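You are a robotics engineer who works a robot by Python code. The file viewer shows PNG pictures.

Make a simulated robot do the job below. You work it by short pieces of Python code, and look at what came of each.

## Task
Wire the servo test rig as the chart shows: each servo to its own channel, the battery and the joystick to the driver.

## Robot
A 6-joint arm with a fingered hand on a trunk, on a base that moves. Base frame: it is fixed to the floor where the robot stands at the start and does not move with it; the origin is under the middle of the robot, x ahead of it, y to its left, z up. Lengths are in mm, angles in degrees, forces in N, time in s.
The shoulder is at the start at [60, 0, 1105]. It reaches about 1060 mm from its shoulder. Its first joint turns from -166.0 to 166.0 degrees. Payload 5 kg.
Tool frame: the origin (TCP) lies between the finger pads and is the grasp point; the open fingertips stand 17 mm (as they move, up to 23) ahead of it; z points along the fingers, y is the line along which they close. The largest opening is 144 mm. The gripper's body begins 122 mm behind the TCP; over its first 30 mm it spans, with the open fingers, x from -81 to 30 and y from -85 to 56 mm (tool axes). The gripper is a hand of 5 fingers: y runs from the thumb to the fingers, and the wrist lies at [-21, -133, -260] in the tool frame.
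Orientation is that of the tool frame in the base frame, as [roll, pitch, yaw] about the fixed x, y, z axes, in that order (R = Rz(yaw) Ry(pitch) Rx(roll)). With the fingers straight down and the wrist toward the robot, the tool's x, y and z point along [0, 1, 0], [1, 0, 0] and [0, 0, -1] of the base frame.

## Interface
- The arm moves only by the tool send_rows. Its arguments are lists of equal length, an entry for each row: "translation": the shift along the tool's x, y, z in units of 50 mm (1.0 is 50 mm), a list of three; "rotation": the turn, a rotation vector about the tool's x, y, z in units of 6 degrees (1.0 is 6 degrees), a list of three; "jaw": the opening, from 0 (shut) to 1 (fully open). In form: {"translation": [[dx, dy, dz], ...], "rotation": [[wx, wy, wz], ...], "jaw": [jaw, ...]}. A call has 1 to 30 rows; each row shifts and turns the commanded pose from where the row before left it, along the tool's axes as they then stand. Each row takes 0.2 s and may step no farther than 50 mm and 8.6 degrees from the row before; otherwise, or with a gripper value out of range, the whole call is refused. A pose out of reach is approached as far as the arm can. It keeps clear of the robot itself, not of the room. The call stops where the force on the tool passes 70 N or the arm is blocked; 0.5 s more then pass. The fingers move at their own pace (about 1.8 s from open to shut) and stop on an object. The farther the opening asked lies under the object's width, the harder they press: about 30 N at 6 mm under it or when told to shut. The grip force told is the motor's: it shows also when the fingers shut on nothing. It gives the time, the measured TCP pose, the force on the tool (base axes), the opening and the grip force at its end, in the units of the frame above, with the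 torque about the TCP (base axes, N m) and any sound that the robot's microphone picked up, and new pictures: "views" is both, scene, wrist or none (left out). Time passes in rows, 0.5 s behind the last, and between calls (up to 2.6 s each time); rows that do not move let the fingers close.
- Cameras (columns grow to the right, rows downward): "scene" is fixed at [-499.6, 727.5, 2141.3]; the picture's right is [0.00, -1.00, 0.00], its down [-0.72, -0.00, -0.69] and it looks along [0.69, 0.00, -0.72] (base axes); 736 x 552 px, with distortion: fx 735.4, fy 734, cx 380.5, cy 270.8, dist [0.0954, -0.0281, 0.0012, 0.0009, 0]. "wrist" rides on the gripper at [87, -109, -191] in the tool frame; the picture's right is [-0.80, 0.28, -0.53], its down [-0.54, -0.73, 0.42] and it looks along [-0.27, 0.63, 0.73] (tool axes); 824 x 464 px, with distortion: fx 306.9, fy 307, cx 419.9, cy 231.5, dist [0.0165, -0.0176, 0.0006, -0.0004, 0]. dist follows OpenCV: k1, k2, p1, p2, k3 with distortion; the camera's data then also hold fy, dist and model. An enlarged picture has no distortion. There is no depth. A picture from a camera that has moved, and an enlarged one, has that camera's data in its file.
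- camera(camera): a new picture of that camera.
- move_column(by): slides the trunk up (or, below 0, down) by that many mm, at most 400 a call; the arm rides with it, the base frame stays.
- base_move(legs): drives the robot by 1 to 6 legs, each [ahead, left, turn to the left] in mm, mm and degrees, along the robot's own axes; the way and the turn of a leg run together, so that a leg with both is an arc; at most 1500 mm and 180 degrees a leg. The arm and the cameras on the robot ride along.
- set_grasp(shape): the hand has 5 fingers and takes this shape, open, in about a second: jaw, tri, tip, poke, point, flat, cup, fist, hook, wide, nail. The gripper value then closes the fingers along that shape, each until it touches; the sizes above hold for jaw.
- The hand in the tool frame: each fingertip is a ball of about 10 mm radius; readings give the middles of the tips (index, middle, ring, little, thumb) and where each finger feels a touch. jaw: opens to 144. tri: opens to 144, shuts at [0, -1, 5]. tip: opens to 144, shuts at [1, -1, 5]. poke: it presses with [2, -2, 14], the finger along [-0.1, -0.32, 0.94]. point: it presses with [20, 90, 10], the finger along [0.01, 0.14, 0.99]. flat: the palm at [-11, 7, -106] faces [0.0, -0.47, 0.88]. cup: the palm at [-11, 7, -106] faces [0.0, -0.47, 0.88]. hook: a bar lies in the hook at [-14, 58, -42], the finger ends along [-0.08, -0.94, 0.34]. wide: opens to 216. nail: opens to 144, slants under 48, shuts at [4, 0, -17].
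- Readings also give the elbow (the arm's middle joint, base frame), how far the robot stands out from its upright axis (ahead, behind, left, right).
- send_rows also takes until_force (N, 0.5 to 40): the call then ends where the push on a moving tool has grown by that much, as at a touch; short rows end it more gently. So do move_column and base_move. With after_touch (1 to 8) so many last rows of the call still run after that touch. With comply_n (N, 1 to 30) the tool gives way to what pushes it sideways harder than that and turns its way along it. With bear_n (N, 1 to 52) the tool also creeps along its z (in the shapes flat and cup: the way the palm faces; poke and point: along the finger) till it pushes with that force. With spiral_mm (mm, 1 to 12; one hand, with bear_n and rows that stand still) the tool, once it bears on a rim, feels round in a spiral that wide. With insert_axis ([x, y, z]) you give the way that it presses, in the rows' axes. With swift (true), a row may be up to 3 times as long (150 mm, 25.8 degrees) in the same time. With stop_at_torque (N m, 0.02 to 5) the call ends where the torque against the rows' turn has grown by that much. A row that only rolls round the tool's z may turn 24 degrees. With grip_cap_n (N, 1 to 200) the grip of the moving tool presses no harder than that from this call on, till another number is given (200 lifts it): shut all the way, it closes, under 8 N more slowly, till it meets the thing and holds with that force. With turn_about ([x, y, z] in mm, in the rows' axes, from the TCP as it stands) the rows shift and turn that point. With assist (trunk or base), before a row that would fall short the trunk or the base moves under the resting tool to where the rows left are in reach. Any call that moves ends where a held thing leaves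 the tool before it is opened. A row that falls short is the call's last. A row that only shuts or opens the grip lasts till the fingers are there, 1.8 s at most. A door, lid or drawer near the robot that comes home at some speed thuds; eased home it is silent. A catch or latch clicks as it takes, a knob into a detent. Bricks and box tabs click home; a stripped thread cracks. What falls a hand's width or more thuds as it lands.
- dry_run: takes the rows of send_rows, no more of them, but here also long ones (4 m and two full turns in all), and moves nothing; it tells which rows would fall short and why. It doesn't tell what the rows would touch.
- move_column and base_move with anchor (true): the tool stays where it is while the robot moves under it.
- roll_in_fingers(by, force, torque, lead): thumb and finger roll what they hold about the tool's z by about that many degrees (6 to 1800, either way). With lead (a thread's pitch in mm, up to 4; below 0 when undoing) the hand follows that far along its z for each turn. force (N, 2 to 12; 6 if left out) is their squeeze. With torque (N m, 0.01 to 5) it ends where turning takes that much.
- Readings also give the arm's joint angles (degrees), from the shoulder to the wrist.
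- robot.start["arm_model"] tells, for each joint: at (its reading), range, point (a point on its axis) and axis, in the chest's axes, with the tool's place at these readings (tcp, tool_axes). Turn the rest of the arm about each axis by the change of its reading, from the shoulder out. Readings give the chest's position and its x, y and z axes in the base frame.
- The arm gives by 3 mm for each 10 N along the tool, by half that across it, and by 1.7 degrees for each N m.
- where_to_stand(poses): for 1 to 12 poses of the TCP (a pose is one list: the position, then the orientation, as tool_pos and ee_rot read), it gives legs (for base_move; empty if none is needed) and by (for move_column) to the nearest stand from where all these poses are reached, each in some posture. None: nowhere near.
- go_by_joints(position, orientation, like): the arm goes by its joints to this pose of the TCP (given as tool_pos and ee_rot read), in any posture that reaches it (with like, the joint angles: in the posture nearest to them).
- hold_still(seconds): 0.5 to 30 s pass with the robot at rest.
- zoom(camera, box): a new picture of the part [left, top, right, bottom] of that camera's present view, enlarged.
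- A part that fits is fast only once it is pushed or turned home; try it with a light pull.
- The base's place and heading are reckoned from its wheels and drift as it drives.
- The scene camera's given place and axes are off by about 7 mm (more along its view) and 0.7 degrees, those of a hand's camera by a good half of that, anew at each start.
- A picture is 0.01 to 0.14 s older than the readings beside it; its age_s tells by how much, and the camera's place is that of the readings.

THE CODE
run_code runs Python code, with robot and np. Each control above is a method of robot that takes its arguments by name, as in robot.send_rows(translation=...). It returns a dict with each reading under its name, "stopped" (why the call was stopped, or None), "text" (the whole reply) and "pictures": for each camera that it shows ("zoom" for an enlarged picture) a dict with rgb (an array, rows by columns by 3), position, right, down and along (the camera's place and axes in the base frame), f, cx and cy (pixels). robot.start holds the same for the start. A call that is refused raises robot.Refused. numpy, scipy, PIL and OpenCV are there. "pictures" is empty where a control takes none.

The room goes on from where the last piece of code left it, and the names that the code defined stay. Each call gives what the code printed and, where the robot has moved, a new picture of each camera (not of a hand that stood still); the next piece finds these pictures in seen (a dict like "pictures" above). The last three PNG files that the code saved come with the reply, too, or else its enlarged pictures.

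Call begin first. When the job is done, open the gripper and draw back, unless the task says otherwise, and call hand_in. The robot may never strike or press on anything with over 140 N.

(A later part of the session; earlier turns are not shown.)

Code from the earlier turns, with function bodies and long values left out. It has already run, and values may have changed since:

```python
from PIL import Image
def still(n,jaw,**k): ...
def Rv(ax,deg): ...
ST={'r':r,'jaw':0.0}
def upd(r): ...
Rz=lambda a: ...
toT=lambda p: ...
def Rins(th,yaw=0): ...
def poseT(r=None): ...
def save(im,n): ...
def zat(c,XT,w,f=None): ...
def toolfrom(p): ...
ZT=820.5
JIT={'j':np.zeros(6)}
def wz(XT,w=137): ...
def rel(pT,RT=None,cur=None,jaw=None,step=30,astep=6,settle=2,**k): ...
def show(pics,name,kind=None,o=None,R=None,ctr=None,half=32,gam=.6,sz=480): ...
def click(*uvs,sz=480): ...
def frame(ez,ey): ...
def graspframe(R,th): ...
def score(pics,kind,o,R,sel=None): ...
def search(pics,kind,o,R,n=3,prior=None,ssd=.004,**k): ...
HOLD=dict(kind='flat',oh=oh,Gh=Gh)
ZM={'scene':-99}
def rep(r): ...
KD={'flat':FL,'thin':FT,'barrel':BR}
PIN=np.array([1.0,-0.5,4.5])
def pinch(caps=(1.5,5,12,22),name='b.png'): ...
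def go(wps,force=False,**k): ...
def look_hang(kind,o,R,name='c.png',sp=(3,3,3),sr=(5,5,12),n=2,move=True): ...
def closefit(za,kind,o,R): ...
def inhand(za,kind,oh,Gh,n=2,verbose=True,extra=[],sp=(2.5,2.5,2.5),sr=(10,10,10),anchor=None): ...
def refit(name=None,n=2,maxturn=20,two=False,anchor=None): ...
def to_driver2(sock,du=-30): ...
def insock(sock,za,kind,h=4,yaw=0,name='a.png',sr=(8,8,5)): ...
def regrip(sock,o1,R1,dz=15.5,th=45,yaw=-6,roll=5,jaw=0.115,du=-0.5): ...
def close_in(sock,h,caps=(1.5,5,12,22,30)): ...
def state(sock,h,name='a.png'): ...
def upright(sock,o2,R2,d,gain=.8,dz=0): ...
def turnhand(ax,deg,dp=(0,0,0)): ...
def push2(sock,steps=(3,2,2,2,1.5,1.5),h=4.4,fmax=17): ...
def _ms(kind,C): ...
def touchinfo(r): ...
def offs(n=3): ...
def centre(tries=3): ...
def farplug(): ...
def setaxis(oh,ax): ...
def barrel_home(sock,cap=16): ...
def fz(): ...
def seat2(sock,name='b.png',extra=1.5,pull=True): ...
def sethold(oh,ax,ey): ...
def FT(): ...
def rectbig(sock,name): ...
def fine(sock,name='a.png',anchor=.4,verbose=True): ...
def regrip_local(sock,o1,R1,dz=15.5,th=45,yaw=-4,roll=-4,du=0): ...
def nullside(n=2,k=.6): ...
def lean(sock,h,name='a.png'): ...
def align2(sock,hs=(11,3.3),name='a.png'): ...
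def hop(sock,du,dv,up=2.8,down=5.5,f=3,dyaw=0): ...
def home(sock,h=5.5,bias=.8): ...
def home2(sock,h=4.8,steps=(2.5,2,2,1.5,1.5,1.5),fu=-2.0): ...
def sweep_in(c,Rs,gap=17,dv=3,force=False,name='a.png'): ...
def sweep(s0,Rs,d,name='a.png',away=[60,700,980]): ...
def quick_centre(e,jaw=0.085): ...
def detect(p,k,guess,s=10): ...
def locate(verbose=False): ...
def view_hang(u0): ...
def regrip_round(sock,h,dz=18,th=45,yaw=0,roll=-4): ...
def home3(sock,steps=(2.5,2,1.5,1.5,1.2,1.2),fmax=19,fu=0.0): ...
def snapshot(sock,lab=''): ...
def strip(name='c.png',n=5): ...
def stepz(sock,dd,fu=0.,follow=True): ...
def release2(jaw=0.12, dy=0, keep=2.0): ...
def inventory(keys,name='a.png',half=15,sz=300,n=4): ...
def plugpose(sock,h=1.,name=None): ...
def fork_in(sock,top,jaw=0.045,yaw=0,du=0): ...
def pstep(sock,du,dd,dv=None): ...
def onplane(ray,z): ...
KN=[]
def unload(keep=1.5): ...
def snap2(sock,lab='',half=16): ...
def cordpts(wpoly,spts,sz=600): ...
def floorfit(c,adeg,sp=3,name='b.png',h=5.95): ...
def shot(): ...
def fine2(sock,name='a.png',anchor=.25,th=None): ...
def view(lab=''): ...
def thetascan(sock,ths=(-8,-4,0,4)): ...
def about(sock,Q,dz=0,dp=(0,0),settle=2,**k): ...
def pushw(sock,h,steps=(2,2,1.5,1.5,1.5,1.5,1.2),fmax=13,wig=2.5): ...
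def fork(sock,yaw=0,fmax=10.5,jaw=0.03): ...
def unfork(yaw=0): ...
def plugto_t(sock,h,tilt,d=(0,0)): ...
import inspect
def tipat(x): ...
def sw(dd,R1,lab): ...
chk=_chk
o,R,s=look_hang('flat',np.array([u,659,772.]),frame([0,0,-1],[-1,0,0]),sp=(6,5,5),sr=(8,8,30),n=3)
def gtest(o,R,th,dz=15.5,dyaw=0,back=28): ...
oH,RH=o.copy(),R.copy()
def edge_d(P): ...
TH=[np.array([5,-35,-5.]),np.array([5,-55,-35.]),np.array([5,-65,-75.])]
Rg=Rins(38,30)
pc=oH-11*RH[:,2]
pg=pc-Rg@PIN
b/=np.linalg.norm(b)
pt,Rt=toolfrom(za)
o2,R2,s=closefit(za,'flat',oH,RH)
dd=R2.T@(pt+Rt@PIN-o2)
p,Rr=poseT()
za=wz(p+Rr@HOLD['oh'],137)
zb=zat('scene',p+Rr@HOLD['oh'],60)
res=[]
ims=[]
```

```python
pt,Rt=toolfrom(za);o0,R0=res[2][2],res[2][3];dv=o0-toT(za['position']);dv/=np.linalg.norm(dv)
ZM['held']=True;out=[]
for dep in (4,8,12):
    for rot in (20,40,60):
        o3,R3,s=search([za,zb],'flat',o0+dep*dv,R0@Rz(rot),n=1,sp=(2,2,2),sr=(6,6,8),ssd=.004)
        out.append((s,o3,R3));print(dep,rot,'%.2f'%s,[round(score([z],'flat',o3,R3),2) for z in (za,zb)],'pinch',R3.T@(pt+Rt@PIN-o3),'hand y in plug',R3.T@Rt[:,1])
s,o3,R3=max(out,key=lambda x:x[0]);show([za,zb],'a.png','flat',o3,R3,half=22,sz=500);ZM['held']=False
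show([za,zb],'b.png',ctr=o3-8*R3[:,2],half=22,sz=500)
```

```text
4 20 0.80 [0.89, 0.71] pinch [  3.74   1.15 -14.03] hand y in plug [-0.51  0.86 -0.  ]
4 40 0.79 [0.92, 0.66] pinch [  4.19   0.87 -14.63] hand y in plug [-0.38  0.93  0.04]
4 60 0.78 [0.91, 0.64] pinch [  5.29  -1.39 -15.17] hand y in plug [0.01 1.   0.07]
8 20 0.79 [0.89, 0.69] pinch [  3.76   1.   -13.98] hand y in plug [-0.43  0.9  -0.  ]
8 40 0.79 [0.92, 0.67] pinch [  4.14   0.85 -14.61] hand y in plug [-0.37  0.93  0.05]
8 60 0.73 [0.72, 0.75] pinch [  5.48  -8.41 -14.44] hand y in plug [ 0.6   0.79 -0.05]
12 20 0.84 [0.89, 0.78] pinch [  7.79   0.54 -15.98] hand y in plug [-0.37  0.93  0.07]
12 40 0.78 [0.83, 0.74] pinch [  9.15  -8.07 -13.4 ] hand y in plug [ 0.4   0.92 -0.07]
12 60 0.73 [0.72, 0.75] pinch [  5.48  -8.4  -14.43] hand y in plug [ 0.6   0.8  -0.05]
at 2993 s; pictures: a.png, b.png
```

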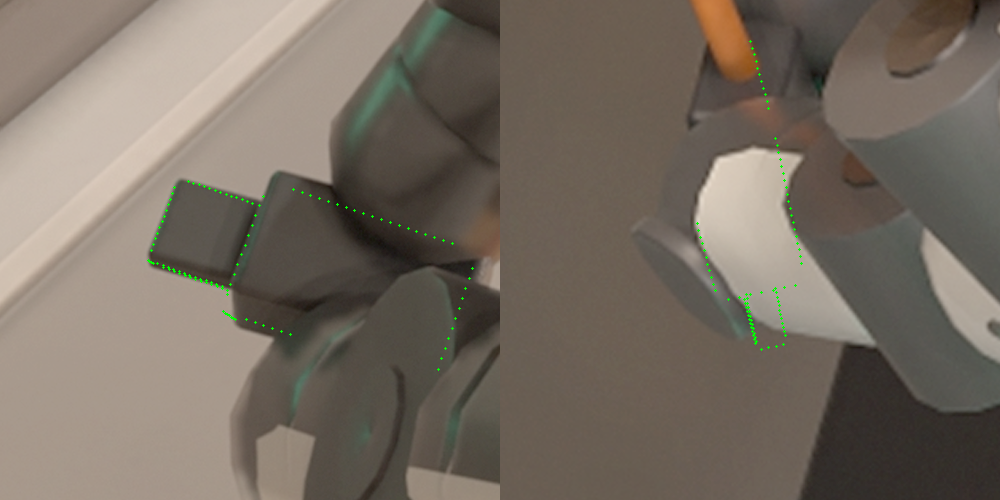

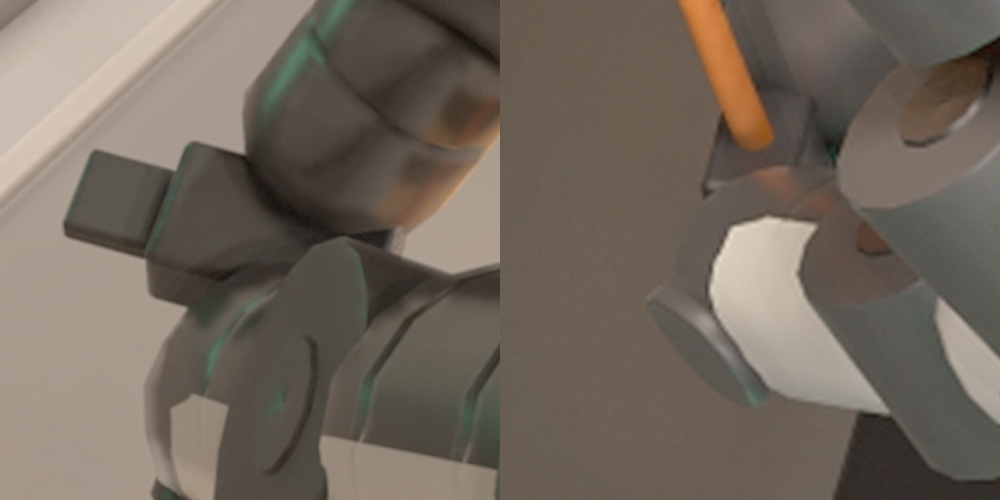

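```python
p,Rr=poseT();ST['cur']=(p,Rr);pin=p+Rr@PIN;print(pin)
for du,yw in ((-15,20),(-32,10)):
    R1=Rins(45,yw);r=rel(pin+[du,2,1]-R1@PIN,R1,step=3,astep=2,settle=2,until_force=3);rep(r)
    if not r.get('touch'): break
p,Rr=poseT();cc=p+Rr@PIN
show([wz(cc,137),zat('scene',cc,60)],'a.png',ctr=cc,half=30,sz=450)
```

```text
[135.23 651.83 784.24]
{'contact_force': [0.0, 0.3, 0.4], 'touch': [[2.0, 7.6, 6.4], None, None, None, [0.3, -3.4, 5.3]], 'width': 4.1, 'gripper_force': 4.0} [] None
{'contact_force': [1.5, 0.0, 0.3], 'touch': [[2.7, 8.5, 5.7], None, None, None, [0.0, -4.0, 5.6]], 'width': 3.3, 'gripper_force': 4.0} [] None
at 3000 s; pictures: scene, wrist, a.png
```

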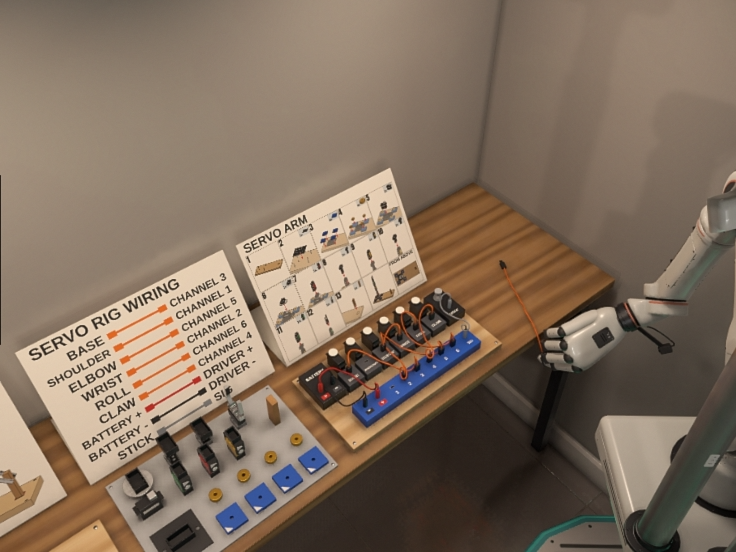

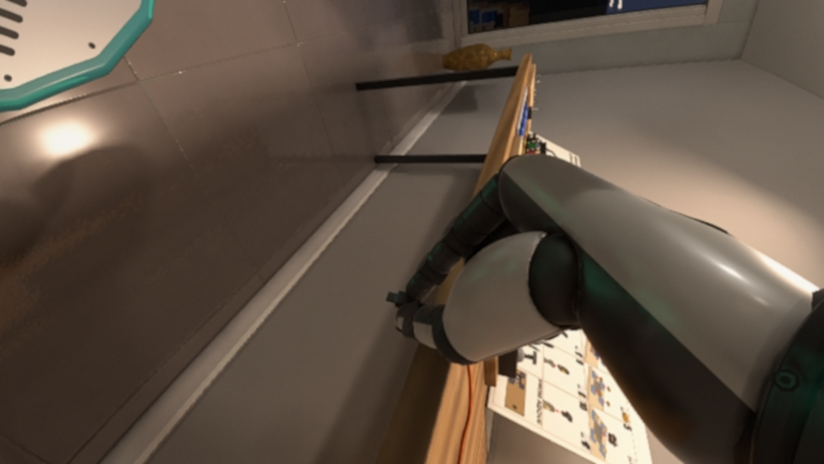

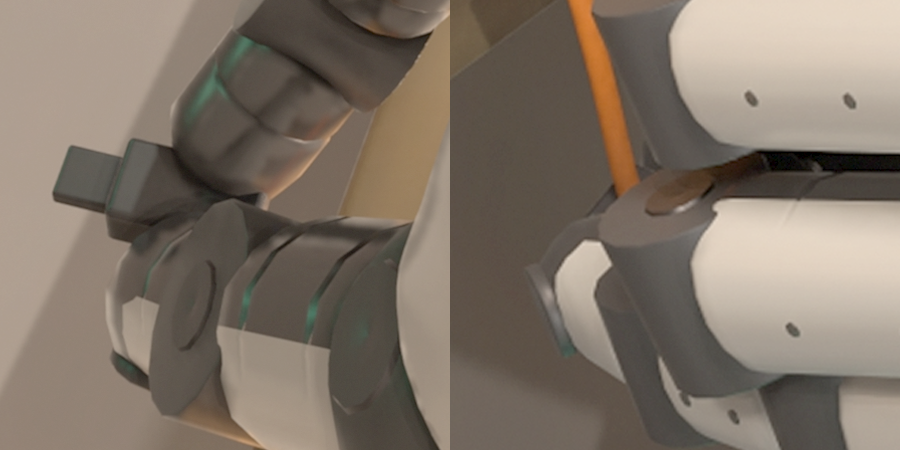

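```python
R1=Rins(56,-10);r=rel(pin+[-36,6,4]-R1@PIN,R1,step=3,astep=2,settle=2,until_force=3);rep(r)
for j in (0.08,0.13,0.17): ST['jaw']=j;upd(still(2,j))
p,Rr=poseT();ST['cur']=(p,Rr);o0=p+Rr@(PIN+[0,0,4])+[0,-3,-13]
rel(p+[3,-30,8],Rr,step=5,settle=0,until_force=3)
o,R,s=look_hang('flat',o0,Rv([1,0,0],-15)@Rz(15)@frame([0,0,-1],[-1,0,0]),sp=(6,5,5),sr=(10,10,25),n=3)
for th in (47,50): gtest(o,R,th)
```

```text
{'contact_force': [0.2, 0.1, -0.4], 'touch': [[1.7, 7.9, 5.7], None, None, None, [-0.4, -4.4, 5.4]], 'width': 3.3, 'gripper_force': 3.9} [] None
NOT MOVED {'ok': False, 'margin': -2, 'jump': 12, 'err': np.float64(0.0001), 'umax': 245, 'q6min': 64, 'q': array([  1.,  20.,   0., 143., -84., -64., -18.])} every row is in reach
fingertips at the last pose, as now bent (base frame): [[558.0, 326.0, 822.0], [543.0, 281.0, 884.0], [553.0, 283.0, 908.0], [559.0, 285.0, 926.0], [585.0, 290.0, 822.0]]
Traceback (most recent call last):
  File "code389", line 5, in <module>
    o,R,s=look_hang('flat',o0,Rv([1,0,0],-15)@Rz(15)@frame([0,0,-1],[-1,0,0]),sp=(6,5,5),sr=(10,10,25),n=3)
          ~~~~~~~~~^^^^^^^^^^^^^^^^^^^^^^^^^^^^^^^^^^^^^^^^^^^^^^^^^^^^^^^^^^^^^^^^^^^^^^^^^^^^^^^^^^^^^^^^
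  File "code61", line 11, in look_hang
    if move: go([(o+[12,-45,60],Rins(42))],step=20,astep=4,jaw=0.15)
             ~~^^^^^^^^^^^^^^^^^^^^^^^^^^^^^^^^^^^^^^^^^^^^^^^^^^^^^
  File "code61", line 5, in go
    if not((c['ok'] and 'every row' in t) or force): print('NOT MOVED',c,t[:300]);raise RuntimeError('path check')
                                                                                  ^^^^^^^^^^^^^^^^^^^^^^^^^^^^^^^^
RuntimeError: path check
at 3008 s; pictures: scene, wrist
```

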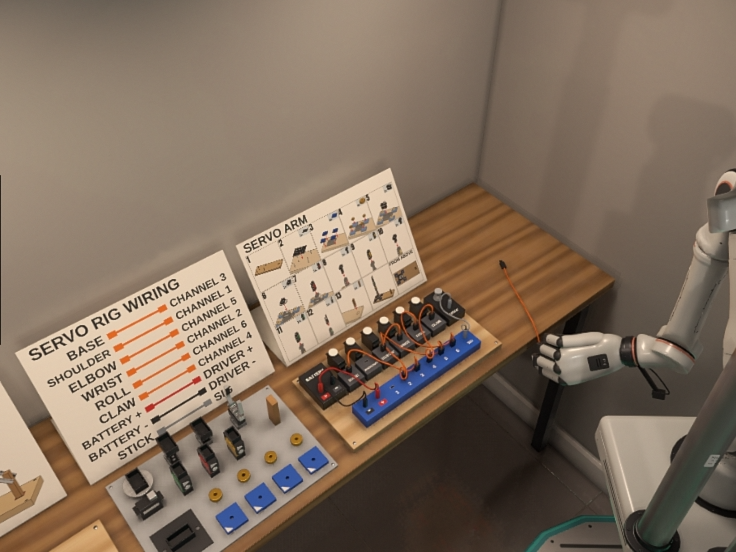

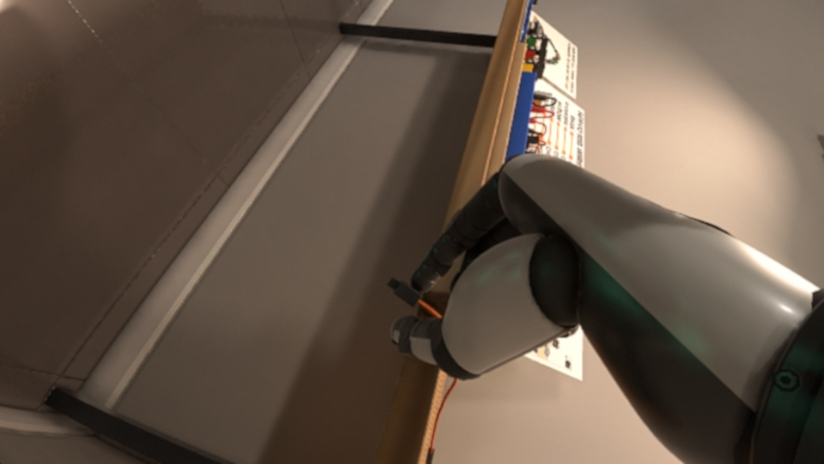

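```python
p,Rr=poseT();print(p,ST['r']['joint angles'])
wp=[(p+[15,-8,15],Rins(50,0)),(o0+[45,-40,60],Rins(42,12))];print(chk(wp))
go(wp,step=12,astep=4)
o,R,s=look_hang('flat',o0+[0,-8,2],Rv([1,0,0],-20)@Rz(20)@frame([0,0,-1],[-1,0,0]),sp=(6,6,5),sr=(10,10,25),n=3,move=False)
for th in (47,50): gtest(o,R,th)
```

```text
[ 99.42 651.9  793.1 ] [-2.7, 36.3, 0.0, 146.6, -46.0, -76.4, -49.5]
{'ok': True, 'margin': 3, 'jump': 13, 'err': np.float64(0.0001), 'umax': 308, 'q6min': 69, 'q': array([  5.,  26.,   0., 132., -98., -73., -11.])}
hang [109.41 661.25 798.96] score 0.67 each [0.57, 0.77] axis [-0.06 -0.67 -0.74] yaw 37.3
47 0 {'ok': False, 'margin': 22, 'jump': 7, 'err': np.float64(0.0), 'umax': 364, 'q6min': 75, 'q': array([ -11.,   61.,    0.,   76.,  -95., -131.,   58.])} z axis [-0.57 -0.06 -0.82] knuckles v [673. 703. 730.] z [863. 861. 868.] cam [335. 667. 892.] wrist [342. 776. 964.]
50 0 {'ok': False, 'margin': 22, 'jump': 7, 'err': np.float64(0.0), 'umax': 370, 'q6min': 75, 'q': array([ -10.,   61.,    0.,   78.,  -94., -130.,   54.])} z axis [-0.6  -0.02 -0.8 ] knuckles v [671. 702. 729.] z [863. 863. 870.] cam [337. 658. 886.] wrist [349. 764. 961.]
at 3014 s; pictures: scene, wrist, c.png
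```

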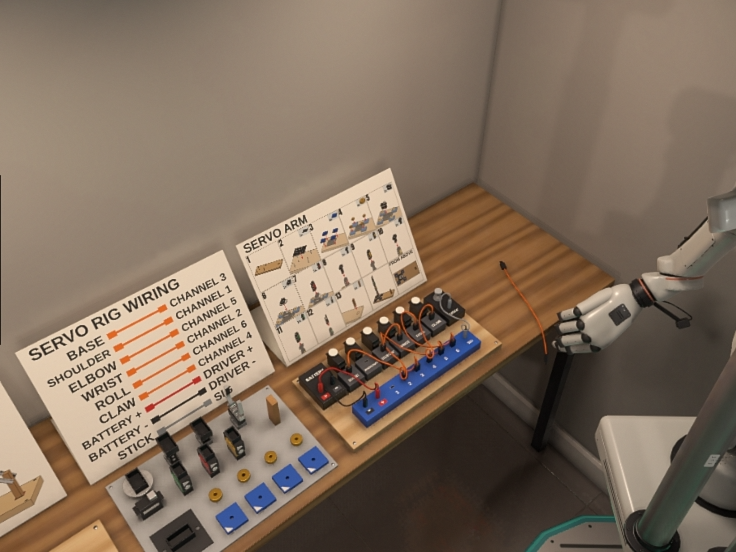

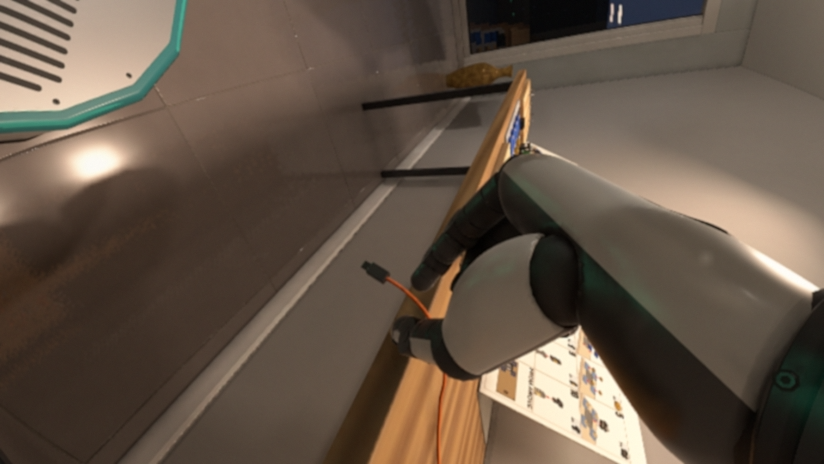

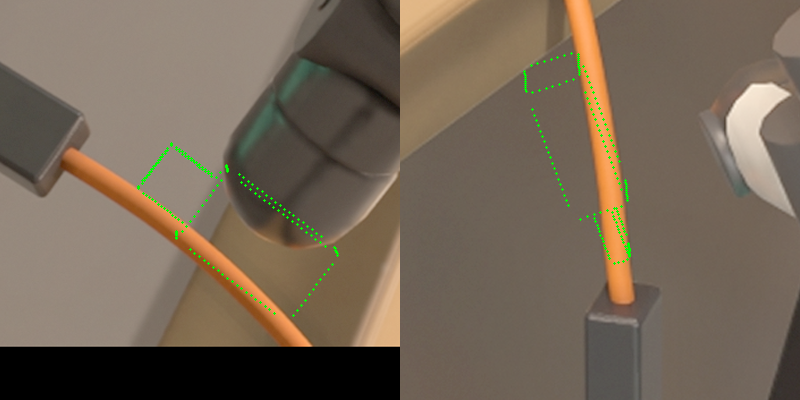

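```python
top,e=click((68,158),(622,298),sz=400);print(top,e)
ax=np.array([-.2,-.45,-.87]);ax/=np.linalg.norm(ax)
o,R,s=look_hang('flat',top+20*ax,frame(ax,[-np.cos(.3),-np.sin(.3),0]),sp=(3,3,3),sr=(8,8,25),n=3,move=False)
for th in (47,50): gtest(o,R,th)
```

```text
[111.2  654.73 781.46] [0.67, 0.67]
hang [106.83 646.92 762.8 ] score 0.86 each [0.97, 0.74] axis [-0.21 -0.4  -0.89] yaw 21.9
47 0 {'ok': False, 'margin': 22, 'jump': 5, 'err': np.float64(0.0), 'umax': 359, 'q6min': 75, 'q': array([  -3.,   49.,    0.,  104., -100.,  -96.,   20.])} z axis [-0.47  0.35 -0.81] knuckles v [650. 677. 697.] z [827. 834. 847.] cam [310. 547. 856.] wrist [346. 625. 954.]
50 0 {'ok': False, 'margin': 22, 'jump': 5, 'err': np.float64(0.0), 'umax': 362, 'q6min': 75, 'q': array([ -1.,  50.,   0., 106., -99., -95.,  16.])} z axis [-0.48  0.4  -0.78] knuckles v [648. 675. 694.] z [827. 835. 849.] cam [309. 540. 848.] wrist [349. 613. 948.]
at 3014 s; pictures: scene, wrist, c.png
```

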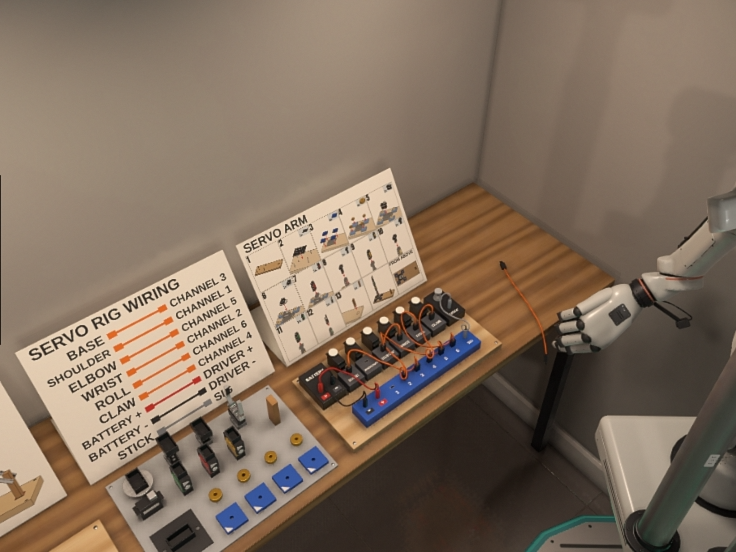

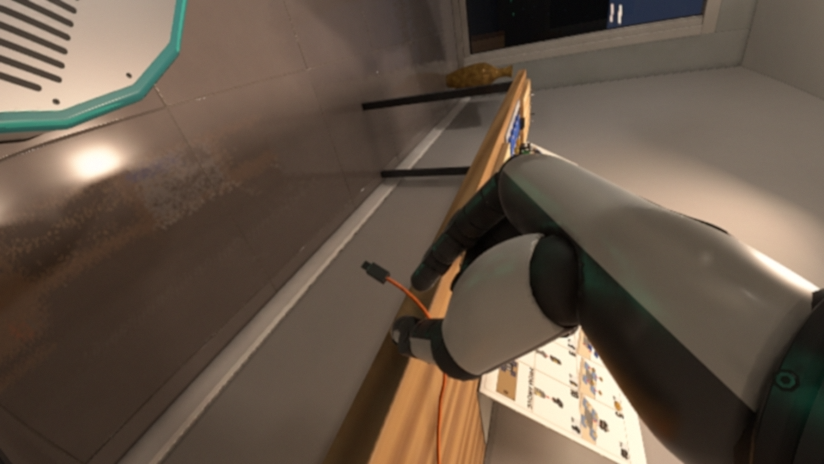

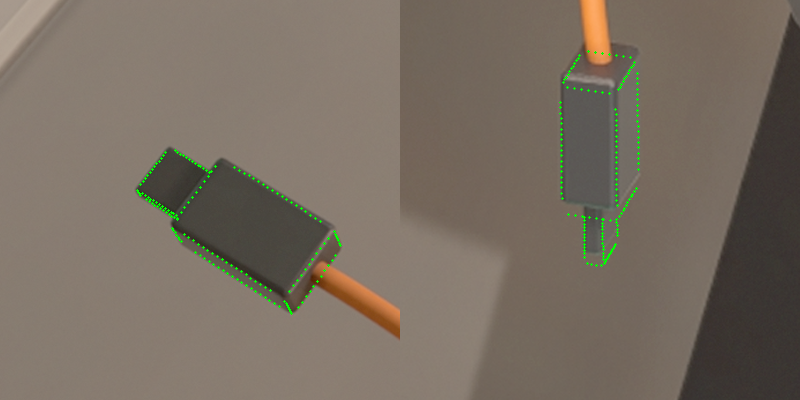

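```python
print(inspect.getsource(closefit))
oH,RH=o.copy(),R.copy();zV=wz(oH-8*RH[:,2],137);zS=zat('scene',oH-8*RH[:,2],60)
Rq=Rv([0,1,0],-5.5)@RH;Rg,G=graspframe(Rq,48);pg=oH-15*RH[:,2]-Rg@PIN
wp=[(pg+28*Rq[:,0],Rg),(pg,Rg)];print(chk(wp),edge_d(np.array([pg+Rg@k for k in KN+TH])).round(), RH.T@Rg[:,1])
go(wp[:1],jaw=0.15,step=12,astep=4)
go(wp[1:],step=5,settle=3,until_force=3)
JIT['j']=np.zeros(6);za=wz(oH,137);pt,Rt=toolfrom(za)
o2,R2,s=closefit(za,'flat',oH,RH);print('closefit pinch',R2.T@(pt+Rt@PIN-o2),'%.2f'%s,ST['S'],'two-view pinch',RH.T@(pt+Rt@PIN-oH))
o3,R3,s3=search([za,zV],'flat',oH,RH,n=2,sp=(1.5,1.5,1.5),sr=(4,4,4));print('two wrist views',R3.T@(pt+Rt@PIN-o3),s3,ST['r'].get('touch'))
zb=zat('scene',oH,60)
show([za,zb],'a.png','flat',o2,R2,half=28,sz=450)
```

```text
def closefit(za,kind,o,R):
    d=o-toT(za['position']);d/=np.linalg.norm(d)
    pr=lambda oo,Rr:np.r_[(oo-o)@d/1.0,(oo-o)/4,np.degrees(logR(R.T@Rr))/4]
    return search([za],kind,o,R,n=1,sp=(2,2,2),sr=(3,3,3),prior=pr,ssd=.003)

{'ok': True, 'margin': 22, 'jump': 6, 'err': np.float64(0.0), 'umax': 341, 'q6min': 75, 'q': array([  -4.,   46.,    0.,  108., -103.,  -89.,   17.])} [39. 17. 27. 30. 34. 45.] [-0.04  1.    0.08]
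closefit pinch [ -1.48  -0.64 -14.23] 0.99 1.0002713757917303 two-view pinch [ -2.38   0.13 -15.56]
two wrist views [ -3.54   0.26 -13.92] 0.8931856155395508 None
at 3018 s; pictures: scene, wrist, a.png
```

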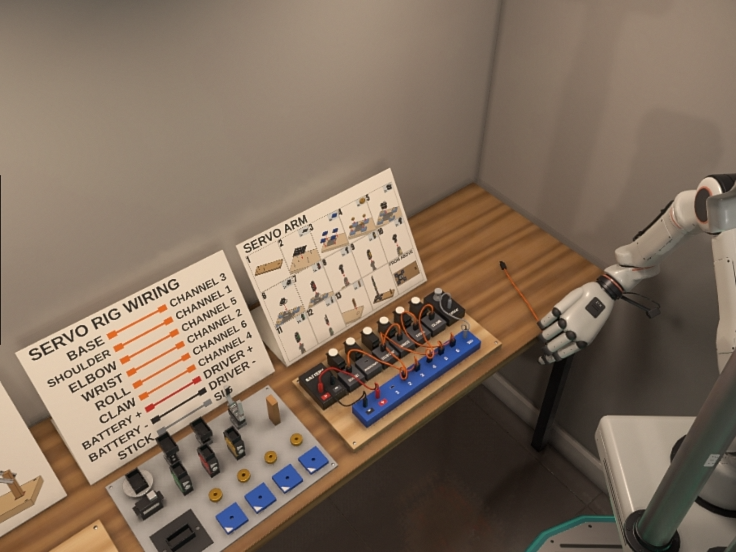

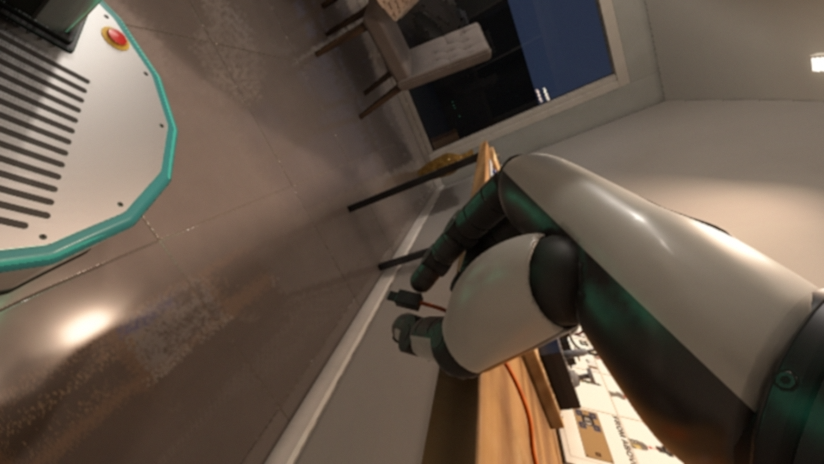

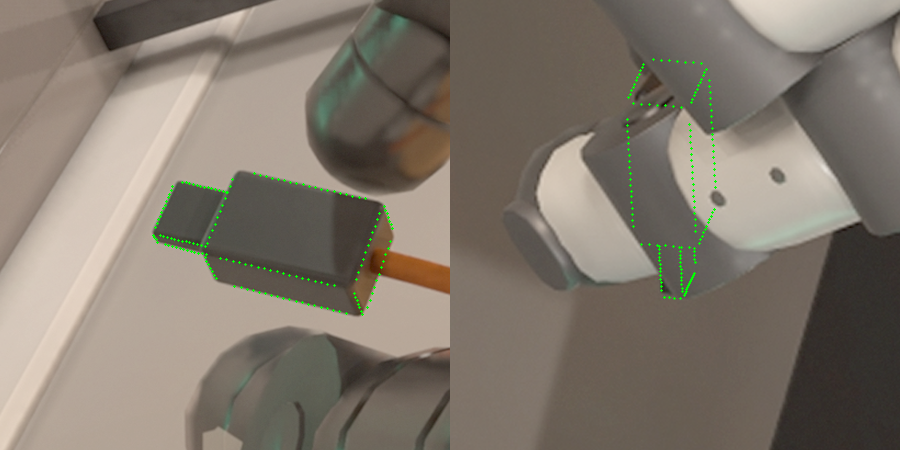

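```python
dv=o2-toT(za['position']);dv/=np.linalg.norm(dv)
for d0 in (-4,0,4):
    o4,R4,s4=search([za],'flat',o2+d0*dv,R2,n=1,sp=(1,1,1),sr=(2,2,2),prior=lambda oo,Rr:np.r_[(oo-o2)/10],ssd=.0005)
    print(d0,R4.T@(pt+Rt@PIN-o4),'%.3f'%s4,ST['S'],R4.T@Rt[:,1])
print(poseT()[0],pt,pg)
```

```text
-4 [ -1.72  -0.53 -14.14] 0.993 1.0000001678175525 [-0.08  1.    0.05]
0 [ -1.47  -0.64 -14.23] 0.994 1.0000000028408345 [-0.08  1.    0.05]
4 [ -1.43  -0.66 -14.25] 0.993 0.9999999808225384 [-0.08  1.    0.05]
[110.09 653.85 780.7 ] [109.99 654.1  780.51] [111.06 651.91 780.61]
at 3018 s; pictures: none, as the robot has not moved
```

```python
rel(pt+R2@[1.4,0.6,-1.0],Rt,cur=(pt,Rt),settle=3)
JIT['j']=np.zeros(6);za=wz(oH,137);pt,Rt=toolfrom(za)
o2,R2,s=closefit(za,'flat',o2,R2);print('closefit pinch',R2.T@(pt+Rt@PIN-o2),'%.2f'%s)
HOLD.update(kind='flat',oh=Rt.T@(o2-pt),Gh=Rt.T@R2,yaw=0)
pinch(caps=(1.5,5));print(ST['r']['fingertips'][0],ST['r']['fingertips'][4])
```

```text
closefit pinch [  0.21   0.13 -15.54] 0.99
1.5 3.3 1.9 [[2.3, 7.0, 5.6], None, None, None, [0.5, -5.2, 5.5]]
5 1.5 5.3 [[1.0, 5.9, 6.2], None, None, None, [0.1, -6.5, 6.2]]
score 0.93 scale 1.000 shoulder [12.41 -1.79 14.78] axis [ 0.73 -0.1   0.68] theta 46.9 ey [ 0.14  0.99 -0.  ] pinch in plug [ -1.07   0.03 -15.03]
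[2.4, 9.3, 5.8] [-1.0, -15.2, 3.5]
at 3022 s; pictures: scene, wrist, b.png
```

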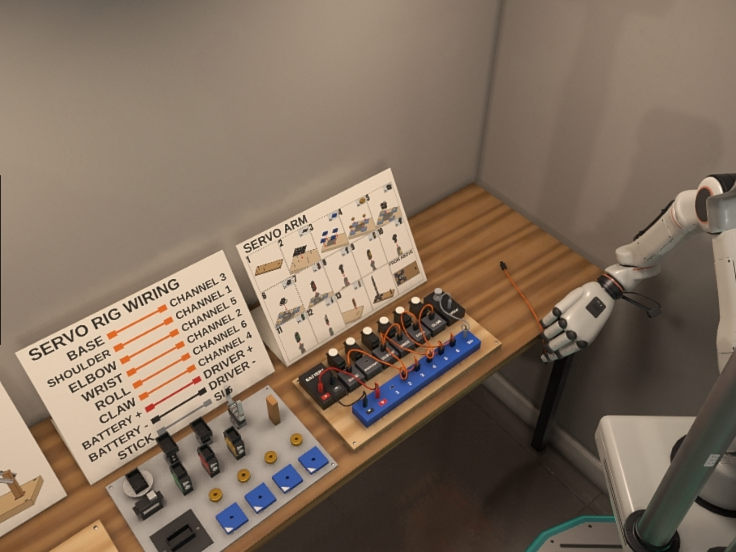

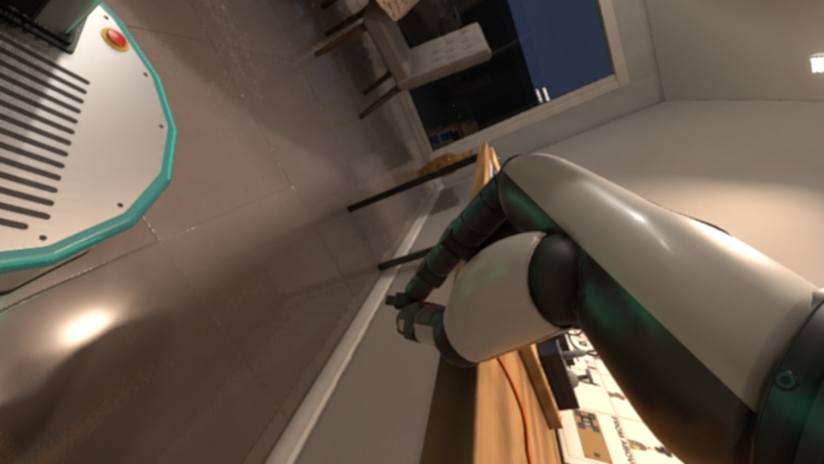

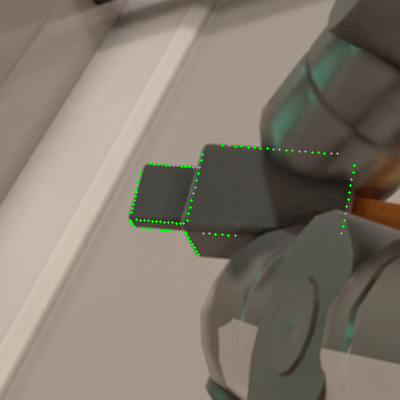

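```python
pinch(caps=(12,));print(ST['r']['fingertips'][0],ST['r']['fingertips'][4])
u=112
wp=[((u,648,815),Rins(28,12)),((u,652,850),Rins(24)),((u,690,930),Rins(28))]
print(chk(wp))
go(wp,step=8,astep=3,settle=0);rep(ST['r'])
refit('a.png',two=False)
```

```text
12 0.0 11.9 [[1.2, 6.4, 6.4], None, None, None, [-1.2, -4.9, 5.1]]
score 0.90 scale 1.000 shoulder [12.44 -1.65 15.  ] axis [ 0.72 -0.13  0.69] theta 46.2 ey [0.08 0.99 0.11] pinch in plug [ -1.13  -0.02 -15.58]
[2.4, 9.3, 5.8] [-1.8, -12.9, 4.6]
{'ok': True, 'margin': 18, 'jump': 6, 'err': np.float64(0.0), 'umax': 315, 'q6min': 61, 'q': array([ -10.,   12.,    0.,  125., -104.,  -67.,   31.])}
{'contact_force': [0.5, 0.7, 0.3], 'touch': [[0.7, 7.1, 5.9], None, None, None, [-0.7, -4.3, 5.4]], 'width': 0.0, 'gripper_force': 11.7} [] None
score 0.97 scale 1.003 shoulder [15.54 -0.02  6.04] axis [ 0.95 -0.07  0.31] theta 71.8 ey [0.03 0.99 0.12] pinch in plug [ -3.78   0.16 -14.6 ]
  turned 25.8 since last sockets 12
Traceback (most recent call last):
  File "code395", line 6, in <module>
    refit('a.png',two=False)
    ~~~~~^^^^^^^^^^^^^^^^^^^
  File "code89", line 22, in refit
    if ST['score']<.87 or turn>maxturn: raise RuntimeError('check the held plug')
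                                        ^^^^^^^^^^^^^^^^^^^^^^^^^^^^^^^^^^^^^^^^^
RuntimeError: check the held plug
at 3038 s; pictures: scene, wrist, b.png, a.png
```

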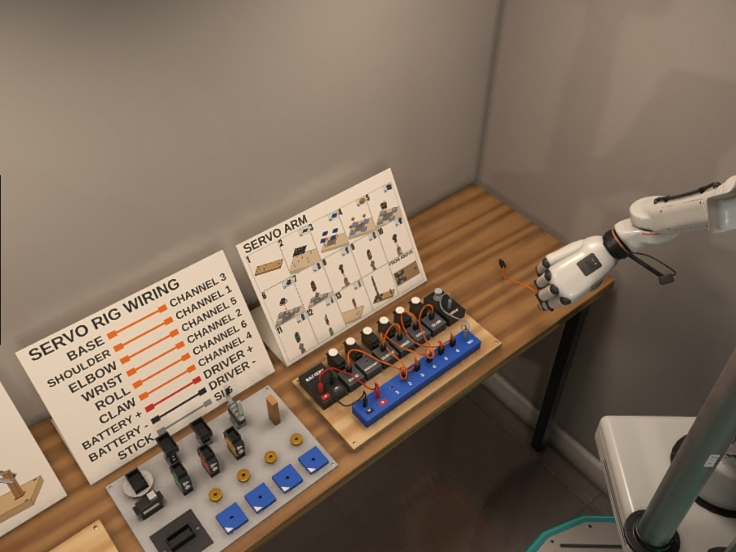

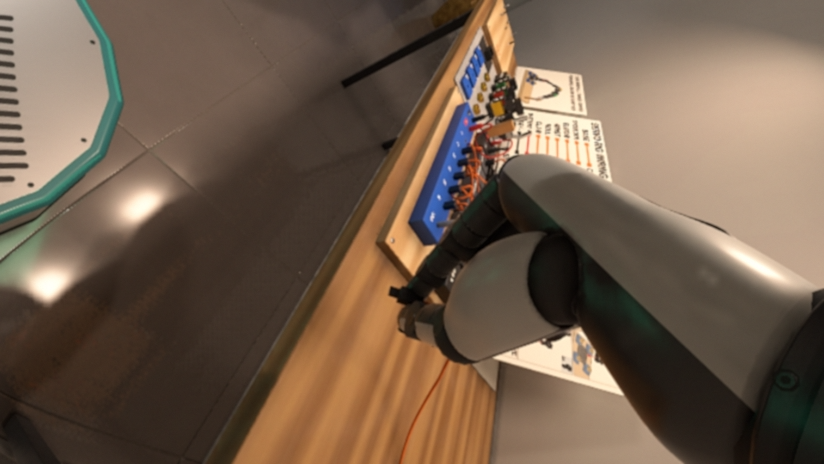

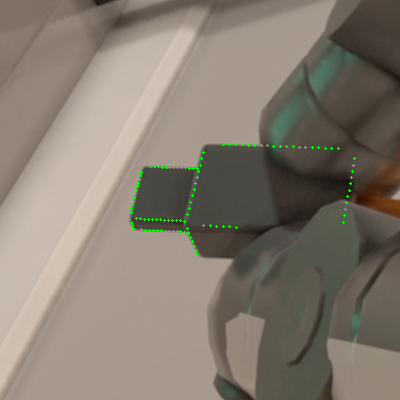

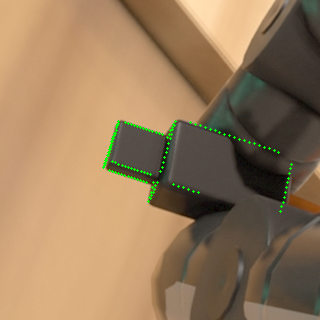

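```python
p,Rr=poseT();cc=p+Rr@PIN;JIT['j']=np.zeros(6)
za=wz(cc,137);zb=zat('scene',cc,60)
show([za,zb],'a.png',ctr=cc,half=26,sz=650,gam=.5)
r=upd(robot.hold_still(seconds=0.5));print(r['text'][:1500])
print([k for k in ST.keys()])
```

```text
time_s: 3042.9
tool_pos: [609.7, 334.4, 930.6]
ee_rot: [179.9, 27.9, -142.4]
contact_force: [0.3, 0.7, -0.8]
mean force: [-0.02, 0.17, -0.21]
moment: [0.0, 0.03, 0.01]
width: 0.0
gripper_force: 11.8
shape: tip
fingertips: [[2.4, 10.0, 7.3], [-11.7, -2.7, -82.6], [-36.1, -5.6, -92.5], [-52.5, -8.5, -100.3], [-1.3, -13.8, 5.3]]
touch: [[0.7, 6.4, 6.6], -, -, -, [-0.4, -4.6, 5.0]]
joint angles: [-9.7, 11.9, 0.0, 125.1, -104.2, -67.5, 31.0]
elbow: [302.2, 118.1, 1442.1]
trunk travel left (down, up): [-515.0, 75.0]
robot x, y, heading: [135.3, 104.3, -1.5]
stands out: [533.0, 319.0, 319.0, 319.0]
chest position: [132.8, 103.6, 1105.0]
chest axes: [[0.9998, -0.0216, -0.0007], [0.0216, 0.9998, -0.0008], [0.0007, 0.0008, 1.0]]
['r', 'jaw', 'cur', 'maps', 'S', 'score']
at 3043 s; pictures: scene, wrist, a.png
```

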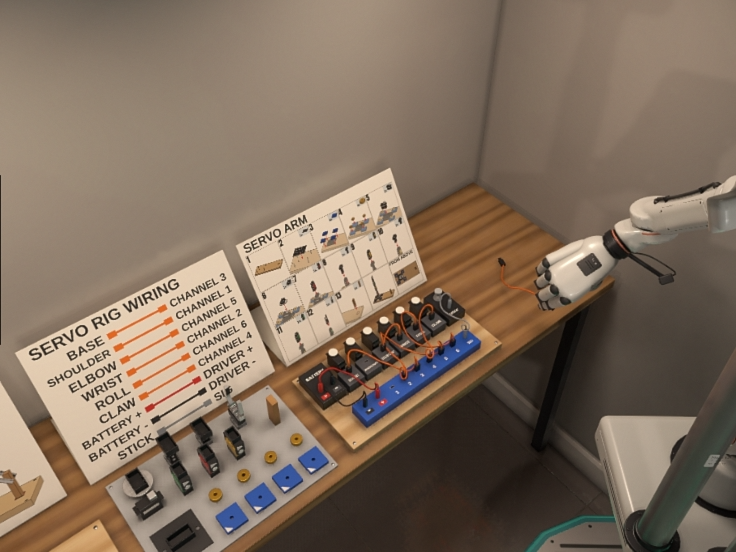

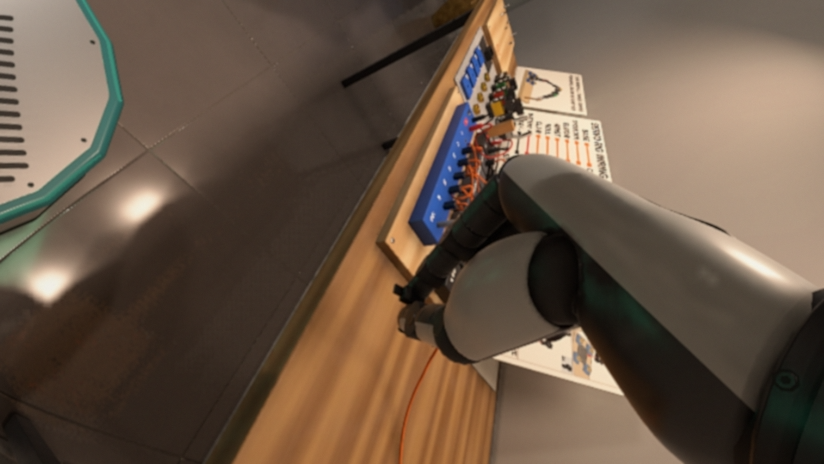

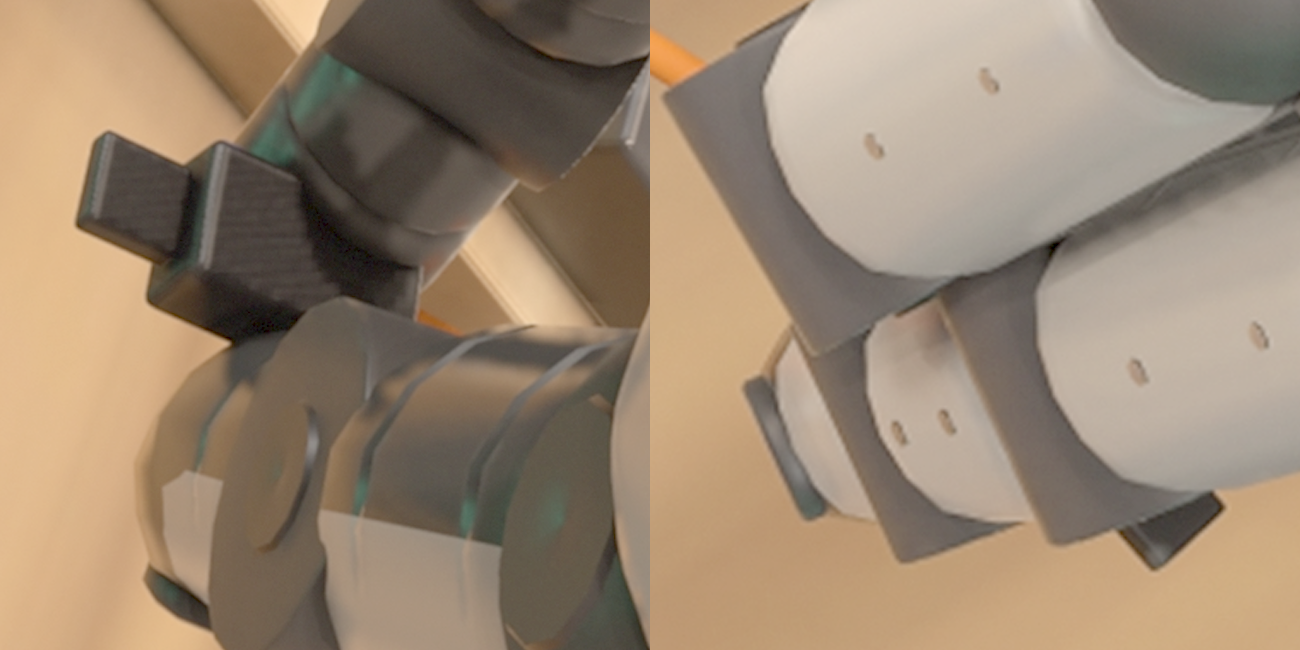

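```python
p,Rr=locate();cc=p+Rr@PIN;za=wz(cc,137);zb=zat('scene',cc,60);pt,Rt=toolfrom(za);ZM['held']=True;ZM['scene']=-2;out=[]
for th in (80,95,110):
    G=graspframe(np.eye(3),th)[1];oh=PIN+15*G[:,2]
    o3,R3,s=search([za,zb],'flat',pt+Rt@oh,Rt@G,n=2,sp=(2.5,2.5,2.5),sr=(8,8,8),ssd=.003);out.append((s,o3,R3))
    Gh=Rt.T@R3;print(th,'%.2f'%s,[round(score([z],'flat',o3,R3),2) for z in (za,zb)],'pinch',R3.T@(pt+Rt@PIN-o3),'theta %.0f'%np.degrees(np.arctan2(Gh[0,2],Gh[2,2])),'hand y in plug',R3.T@Rt[:,1])
s,o3,R3=max(out,key=lambda x:x[0]);show([za,zb],'a.png','flat',o3,R3,half=22,sz=550);ZM['held']=False;ZM['scene']=-99
```

```text
80 0.78 [0.9, 0.66] pinch [ -2.09  -1.87 -10.35] theta 84 hand y in plug [0.06 0.99 0.11]
95 0.81 [0.9, 0.72] pinch [  1.61  -1.97 -10.73] theta 102 hand y in plug [0.17 0.98 0.12]
110 0.77 [0.92, 0.62] pinch [ -2.27  -0.64 -14.83] theta 107 hand y in plug [ 0.11  0.99 -0.07]
at 3048 s; pictures: a.png
```

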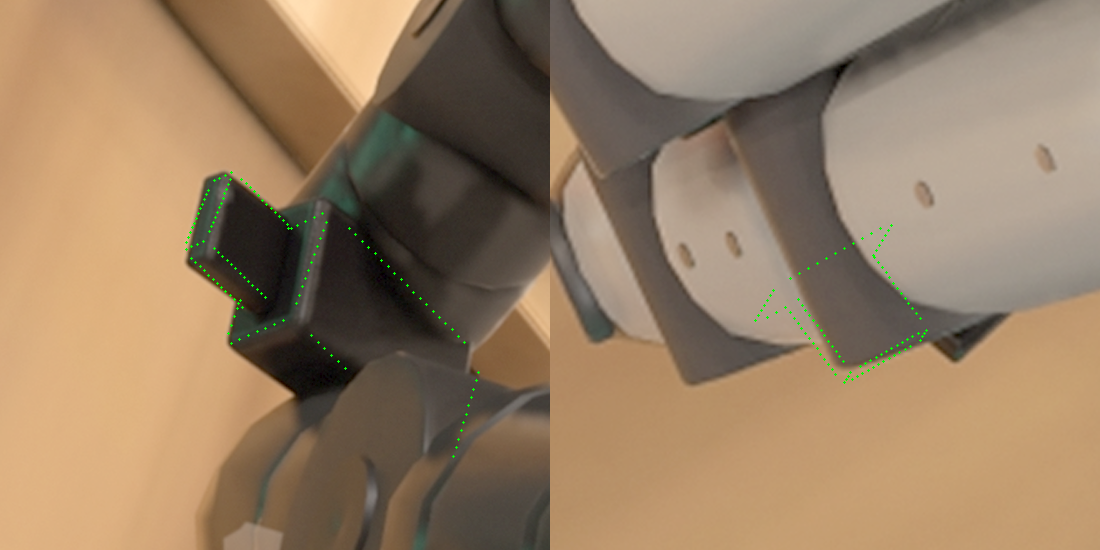

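```python
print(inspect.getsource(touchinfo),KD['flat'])
go([((128,712,875),Rins(28))],step=10,settle=0);rep(ST['r'])
cc=np.array([170,800,ZT]);show([zat('scene',cc,170)],'a.png',ctr=cc,half=170,sz=800)
```

```text
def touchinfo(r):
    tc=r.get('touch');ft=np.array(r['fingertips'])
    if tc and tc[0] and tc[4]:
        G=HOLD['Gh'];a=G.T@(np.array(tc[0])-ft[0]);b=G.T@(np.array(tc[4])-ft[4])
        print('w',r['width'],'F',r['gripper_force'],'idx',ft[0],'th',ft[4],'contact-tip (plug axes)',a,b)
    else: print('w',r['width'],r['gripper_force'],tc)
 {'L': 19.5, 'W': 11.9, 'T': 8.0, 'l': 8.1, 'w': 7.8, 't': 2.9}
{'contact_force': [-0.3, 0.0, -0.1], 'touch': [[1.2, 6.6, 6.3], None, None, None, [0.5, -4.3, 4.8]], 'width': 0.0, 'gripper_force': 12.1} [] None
at 3054 s; pictures: scene, wrist, a.png
```

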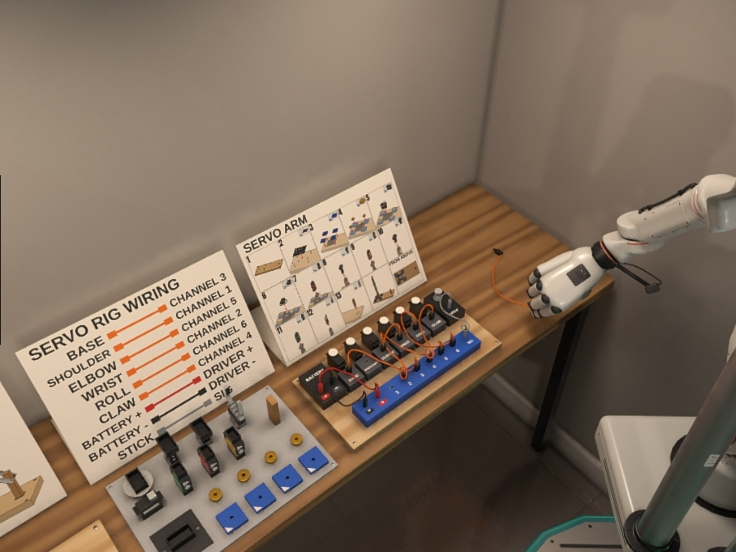

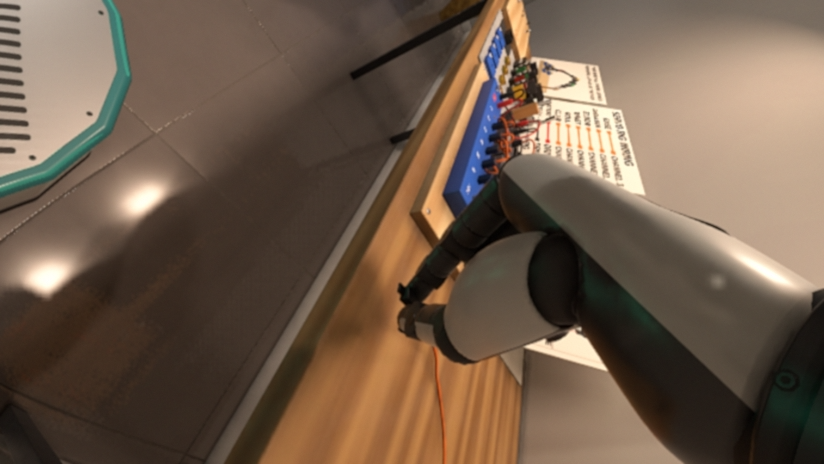

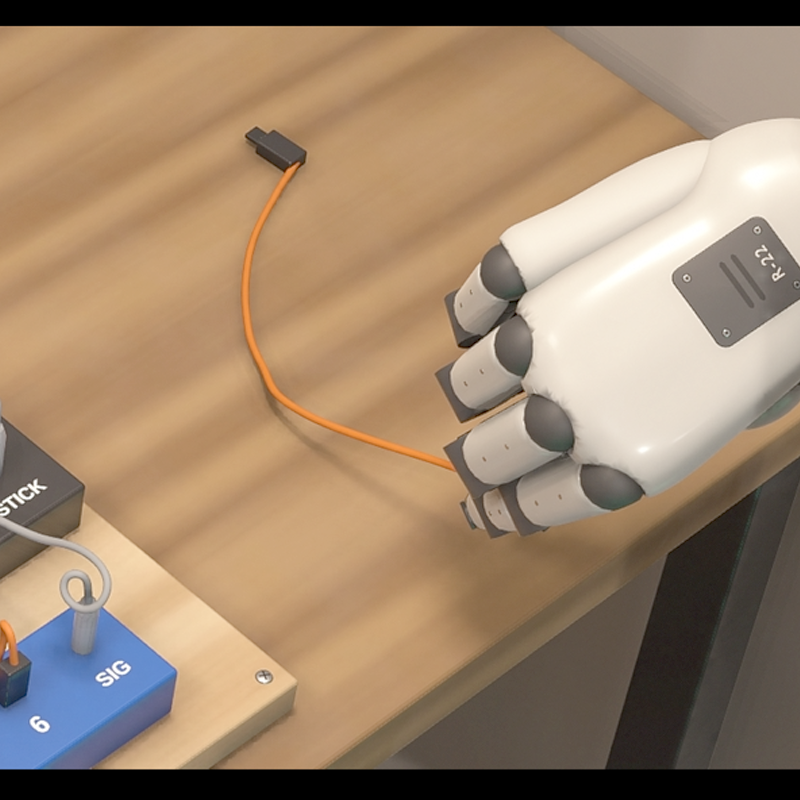

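```python
P=[onplane(click(uv,sz=800),ZT+z) for uv,z in (((297,165),4),((265,212),2),((247,270),2),((250,335),3),((273,392),6),((330,425),20),((400,450),36),((452,467),47))]
print(np.round(P));p,Rr=poseT();print(p+Rr@PIN, sum(np.linalg.norm(P[i+1]-P[i]) for i in range(len(P)-1))+np.linalg.norm(p+Rr@PIN-P[-1]))
cc=p+Rr@PIN;JIT['j']=np.zeros(6)
show([wz(cc,137),zat('scene',P[0],60)],'a.png',ctr=cc,half=26,sz=500,gam=.5)
im=np.array(Image.open('a.png'))[:,:500]
show([zat('scene',P[0],60)],'b.png',ctr=P[0],half=30,sz=500)
save(np.hstack([im,np.array(Image.open('b.png'))]),'a.png')
```

```text
[[235. 923. 824.]
 [205. 912. 822.]
 [173. 892. 822.]
 [146. 864. 824.]
 [127. 833. 826.]
 [122. 798. 840.]
 [121. 762. 856.]
 [122. 737. 868.]]
[128.23 713.52 868.76] 274.52292441572956
at 3058 s; pictures: b.png, a.png
```

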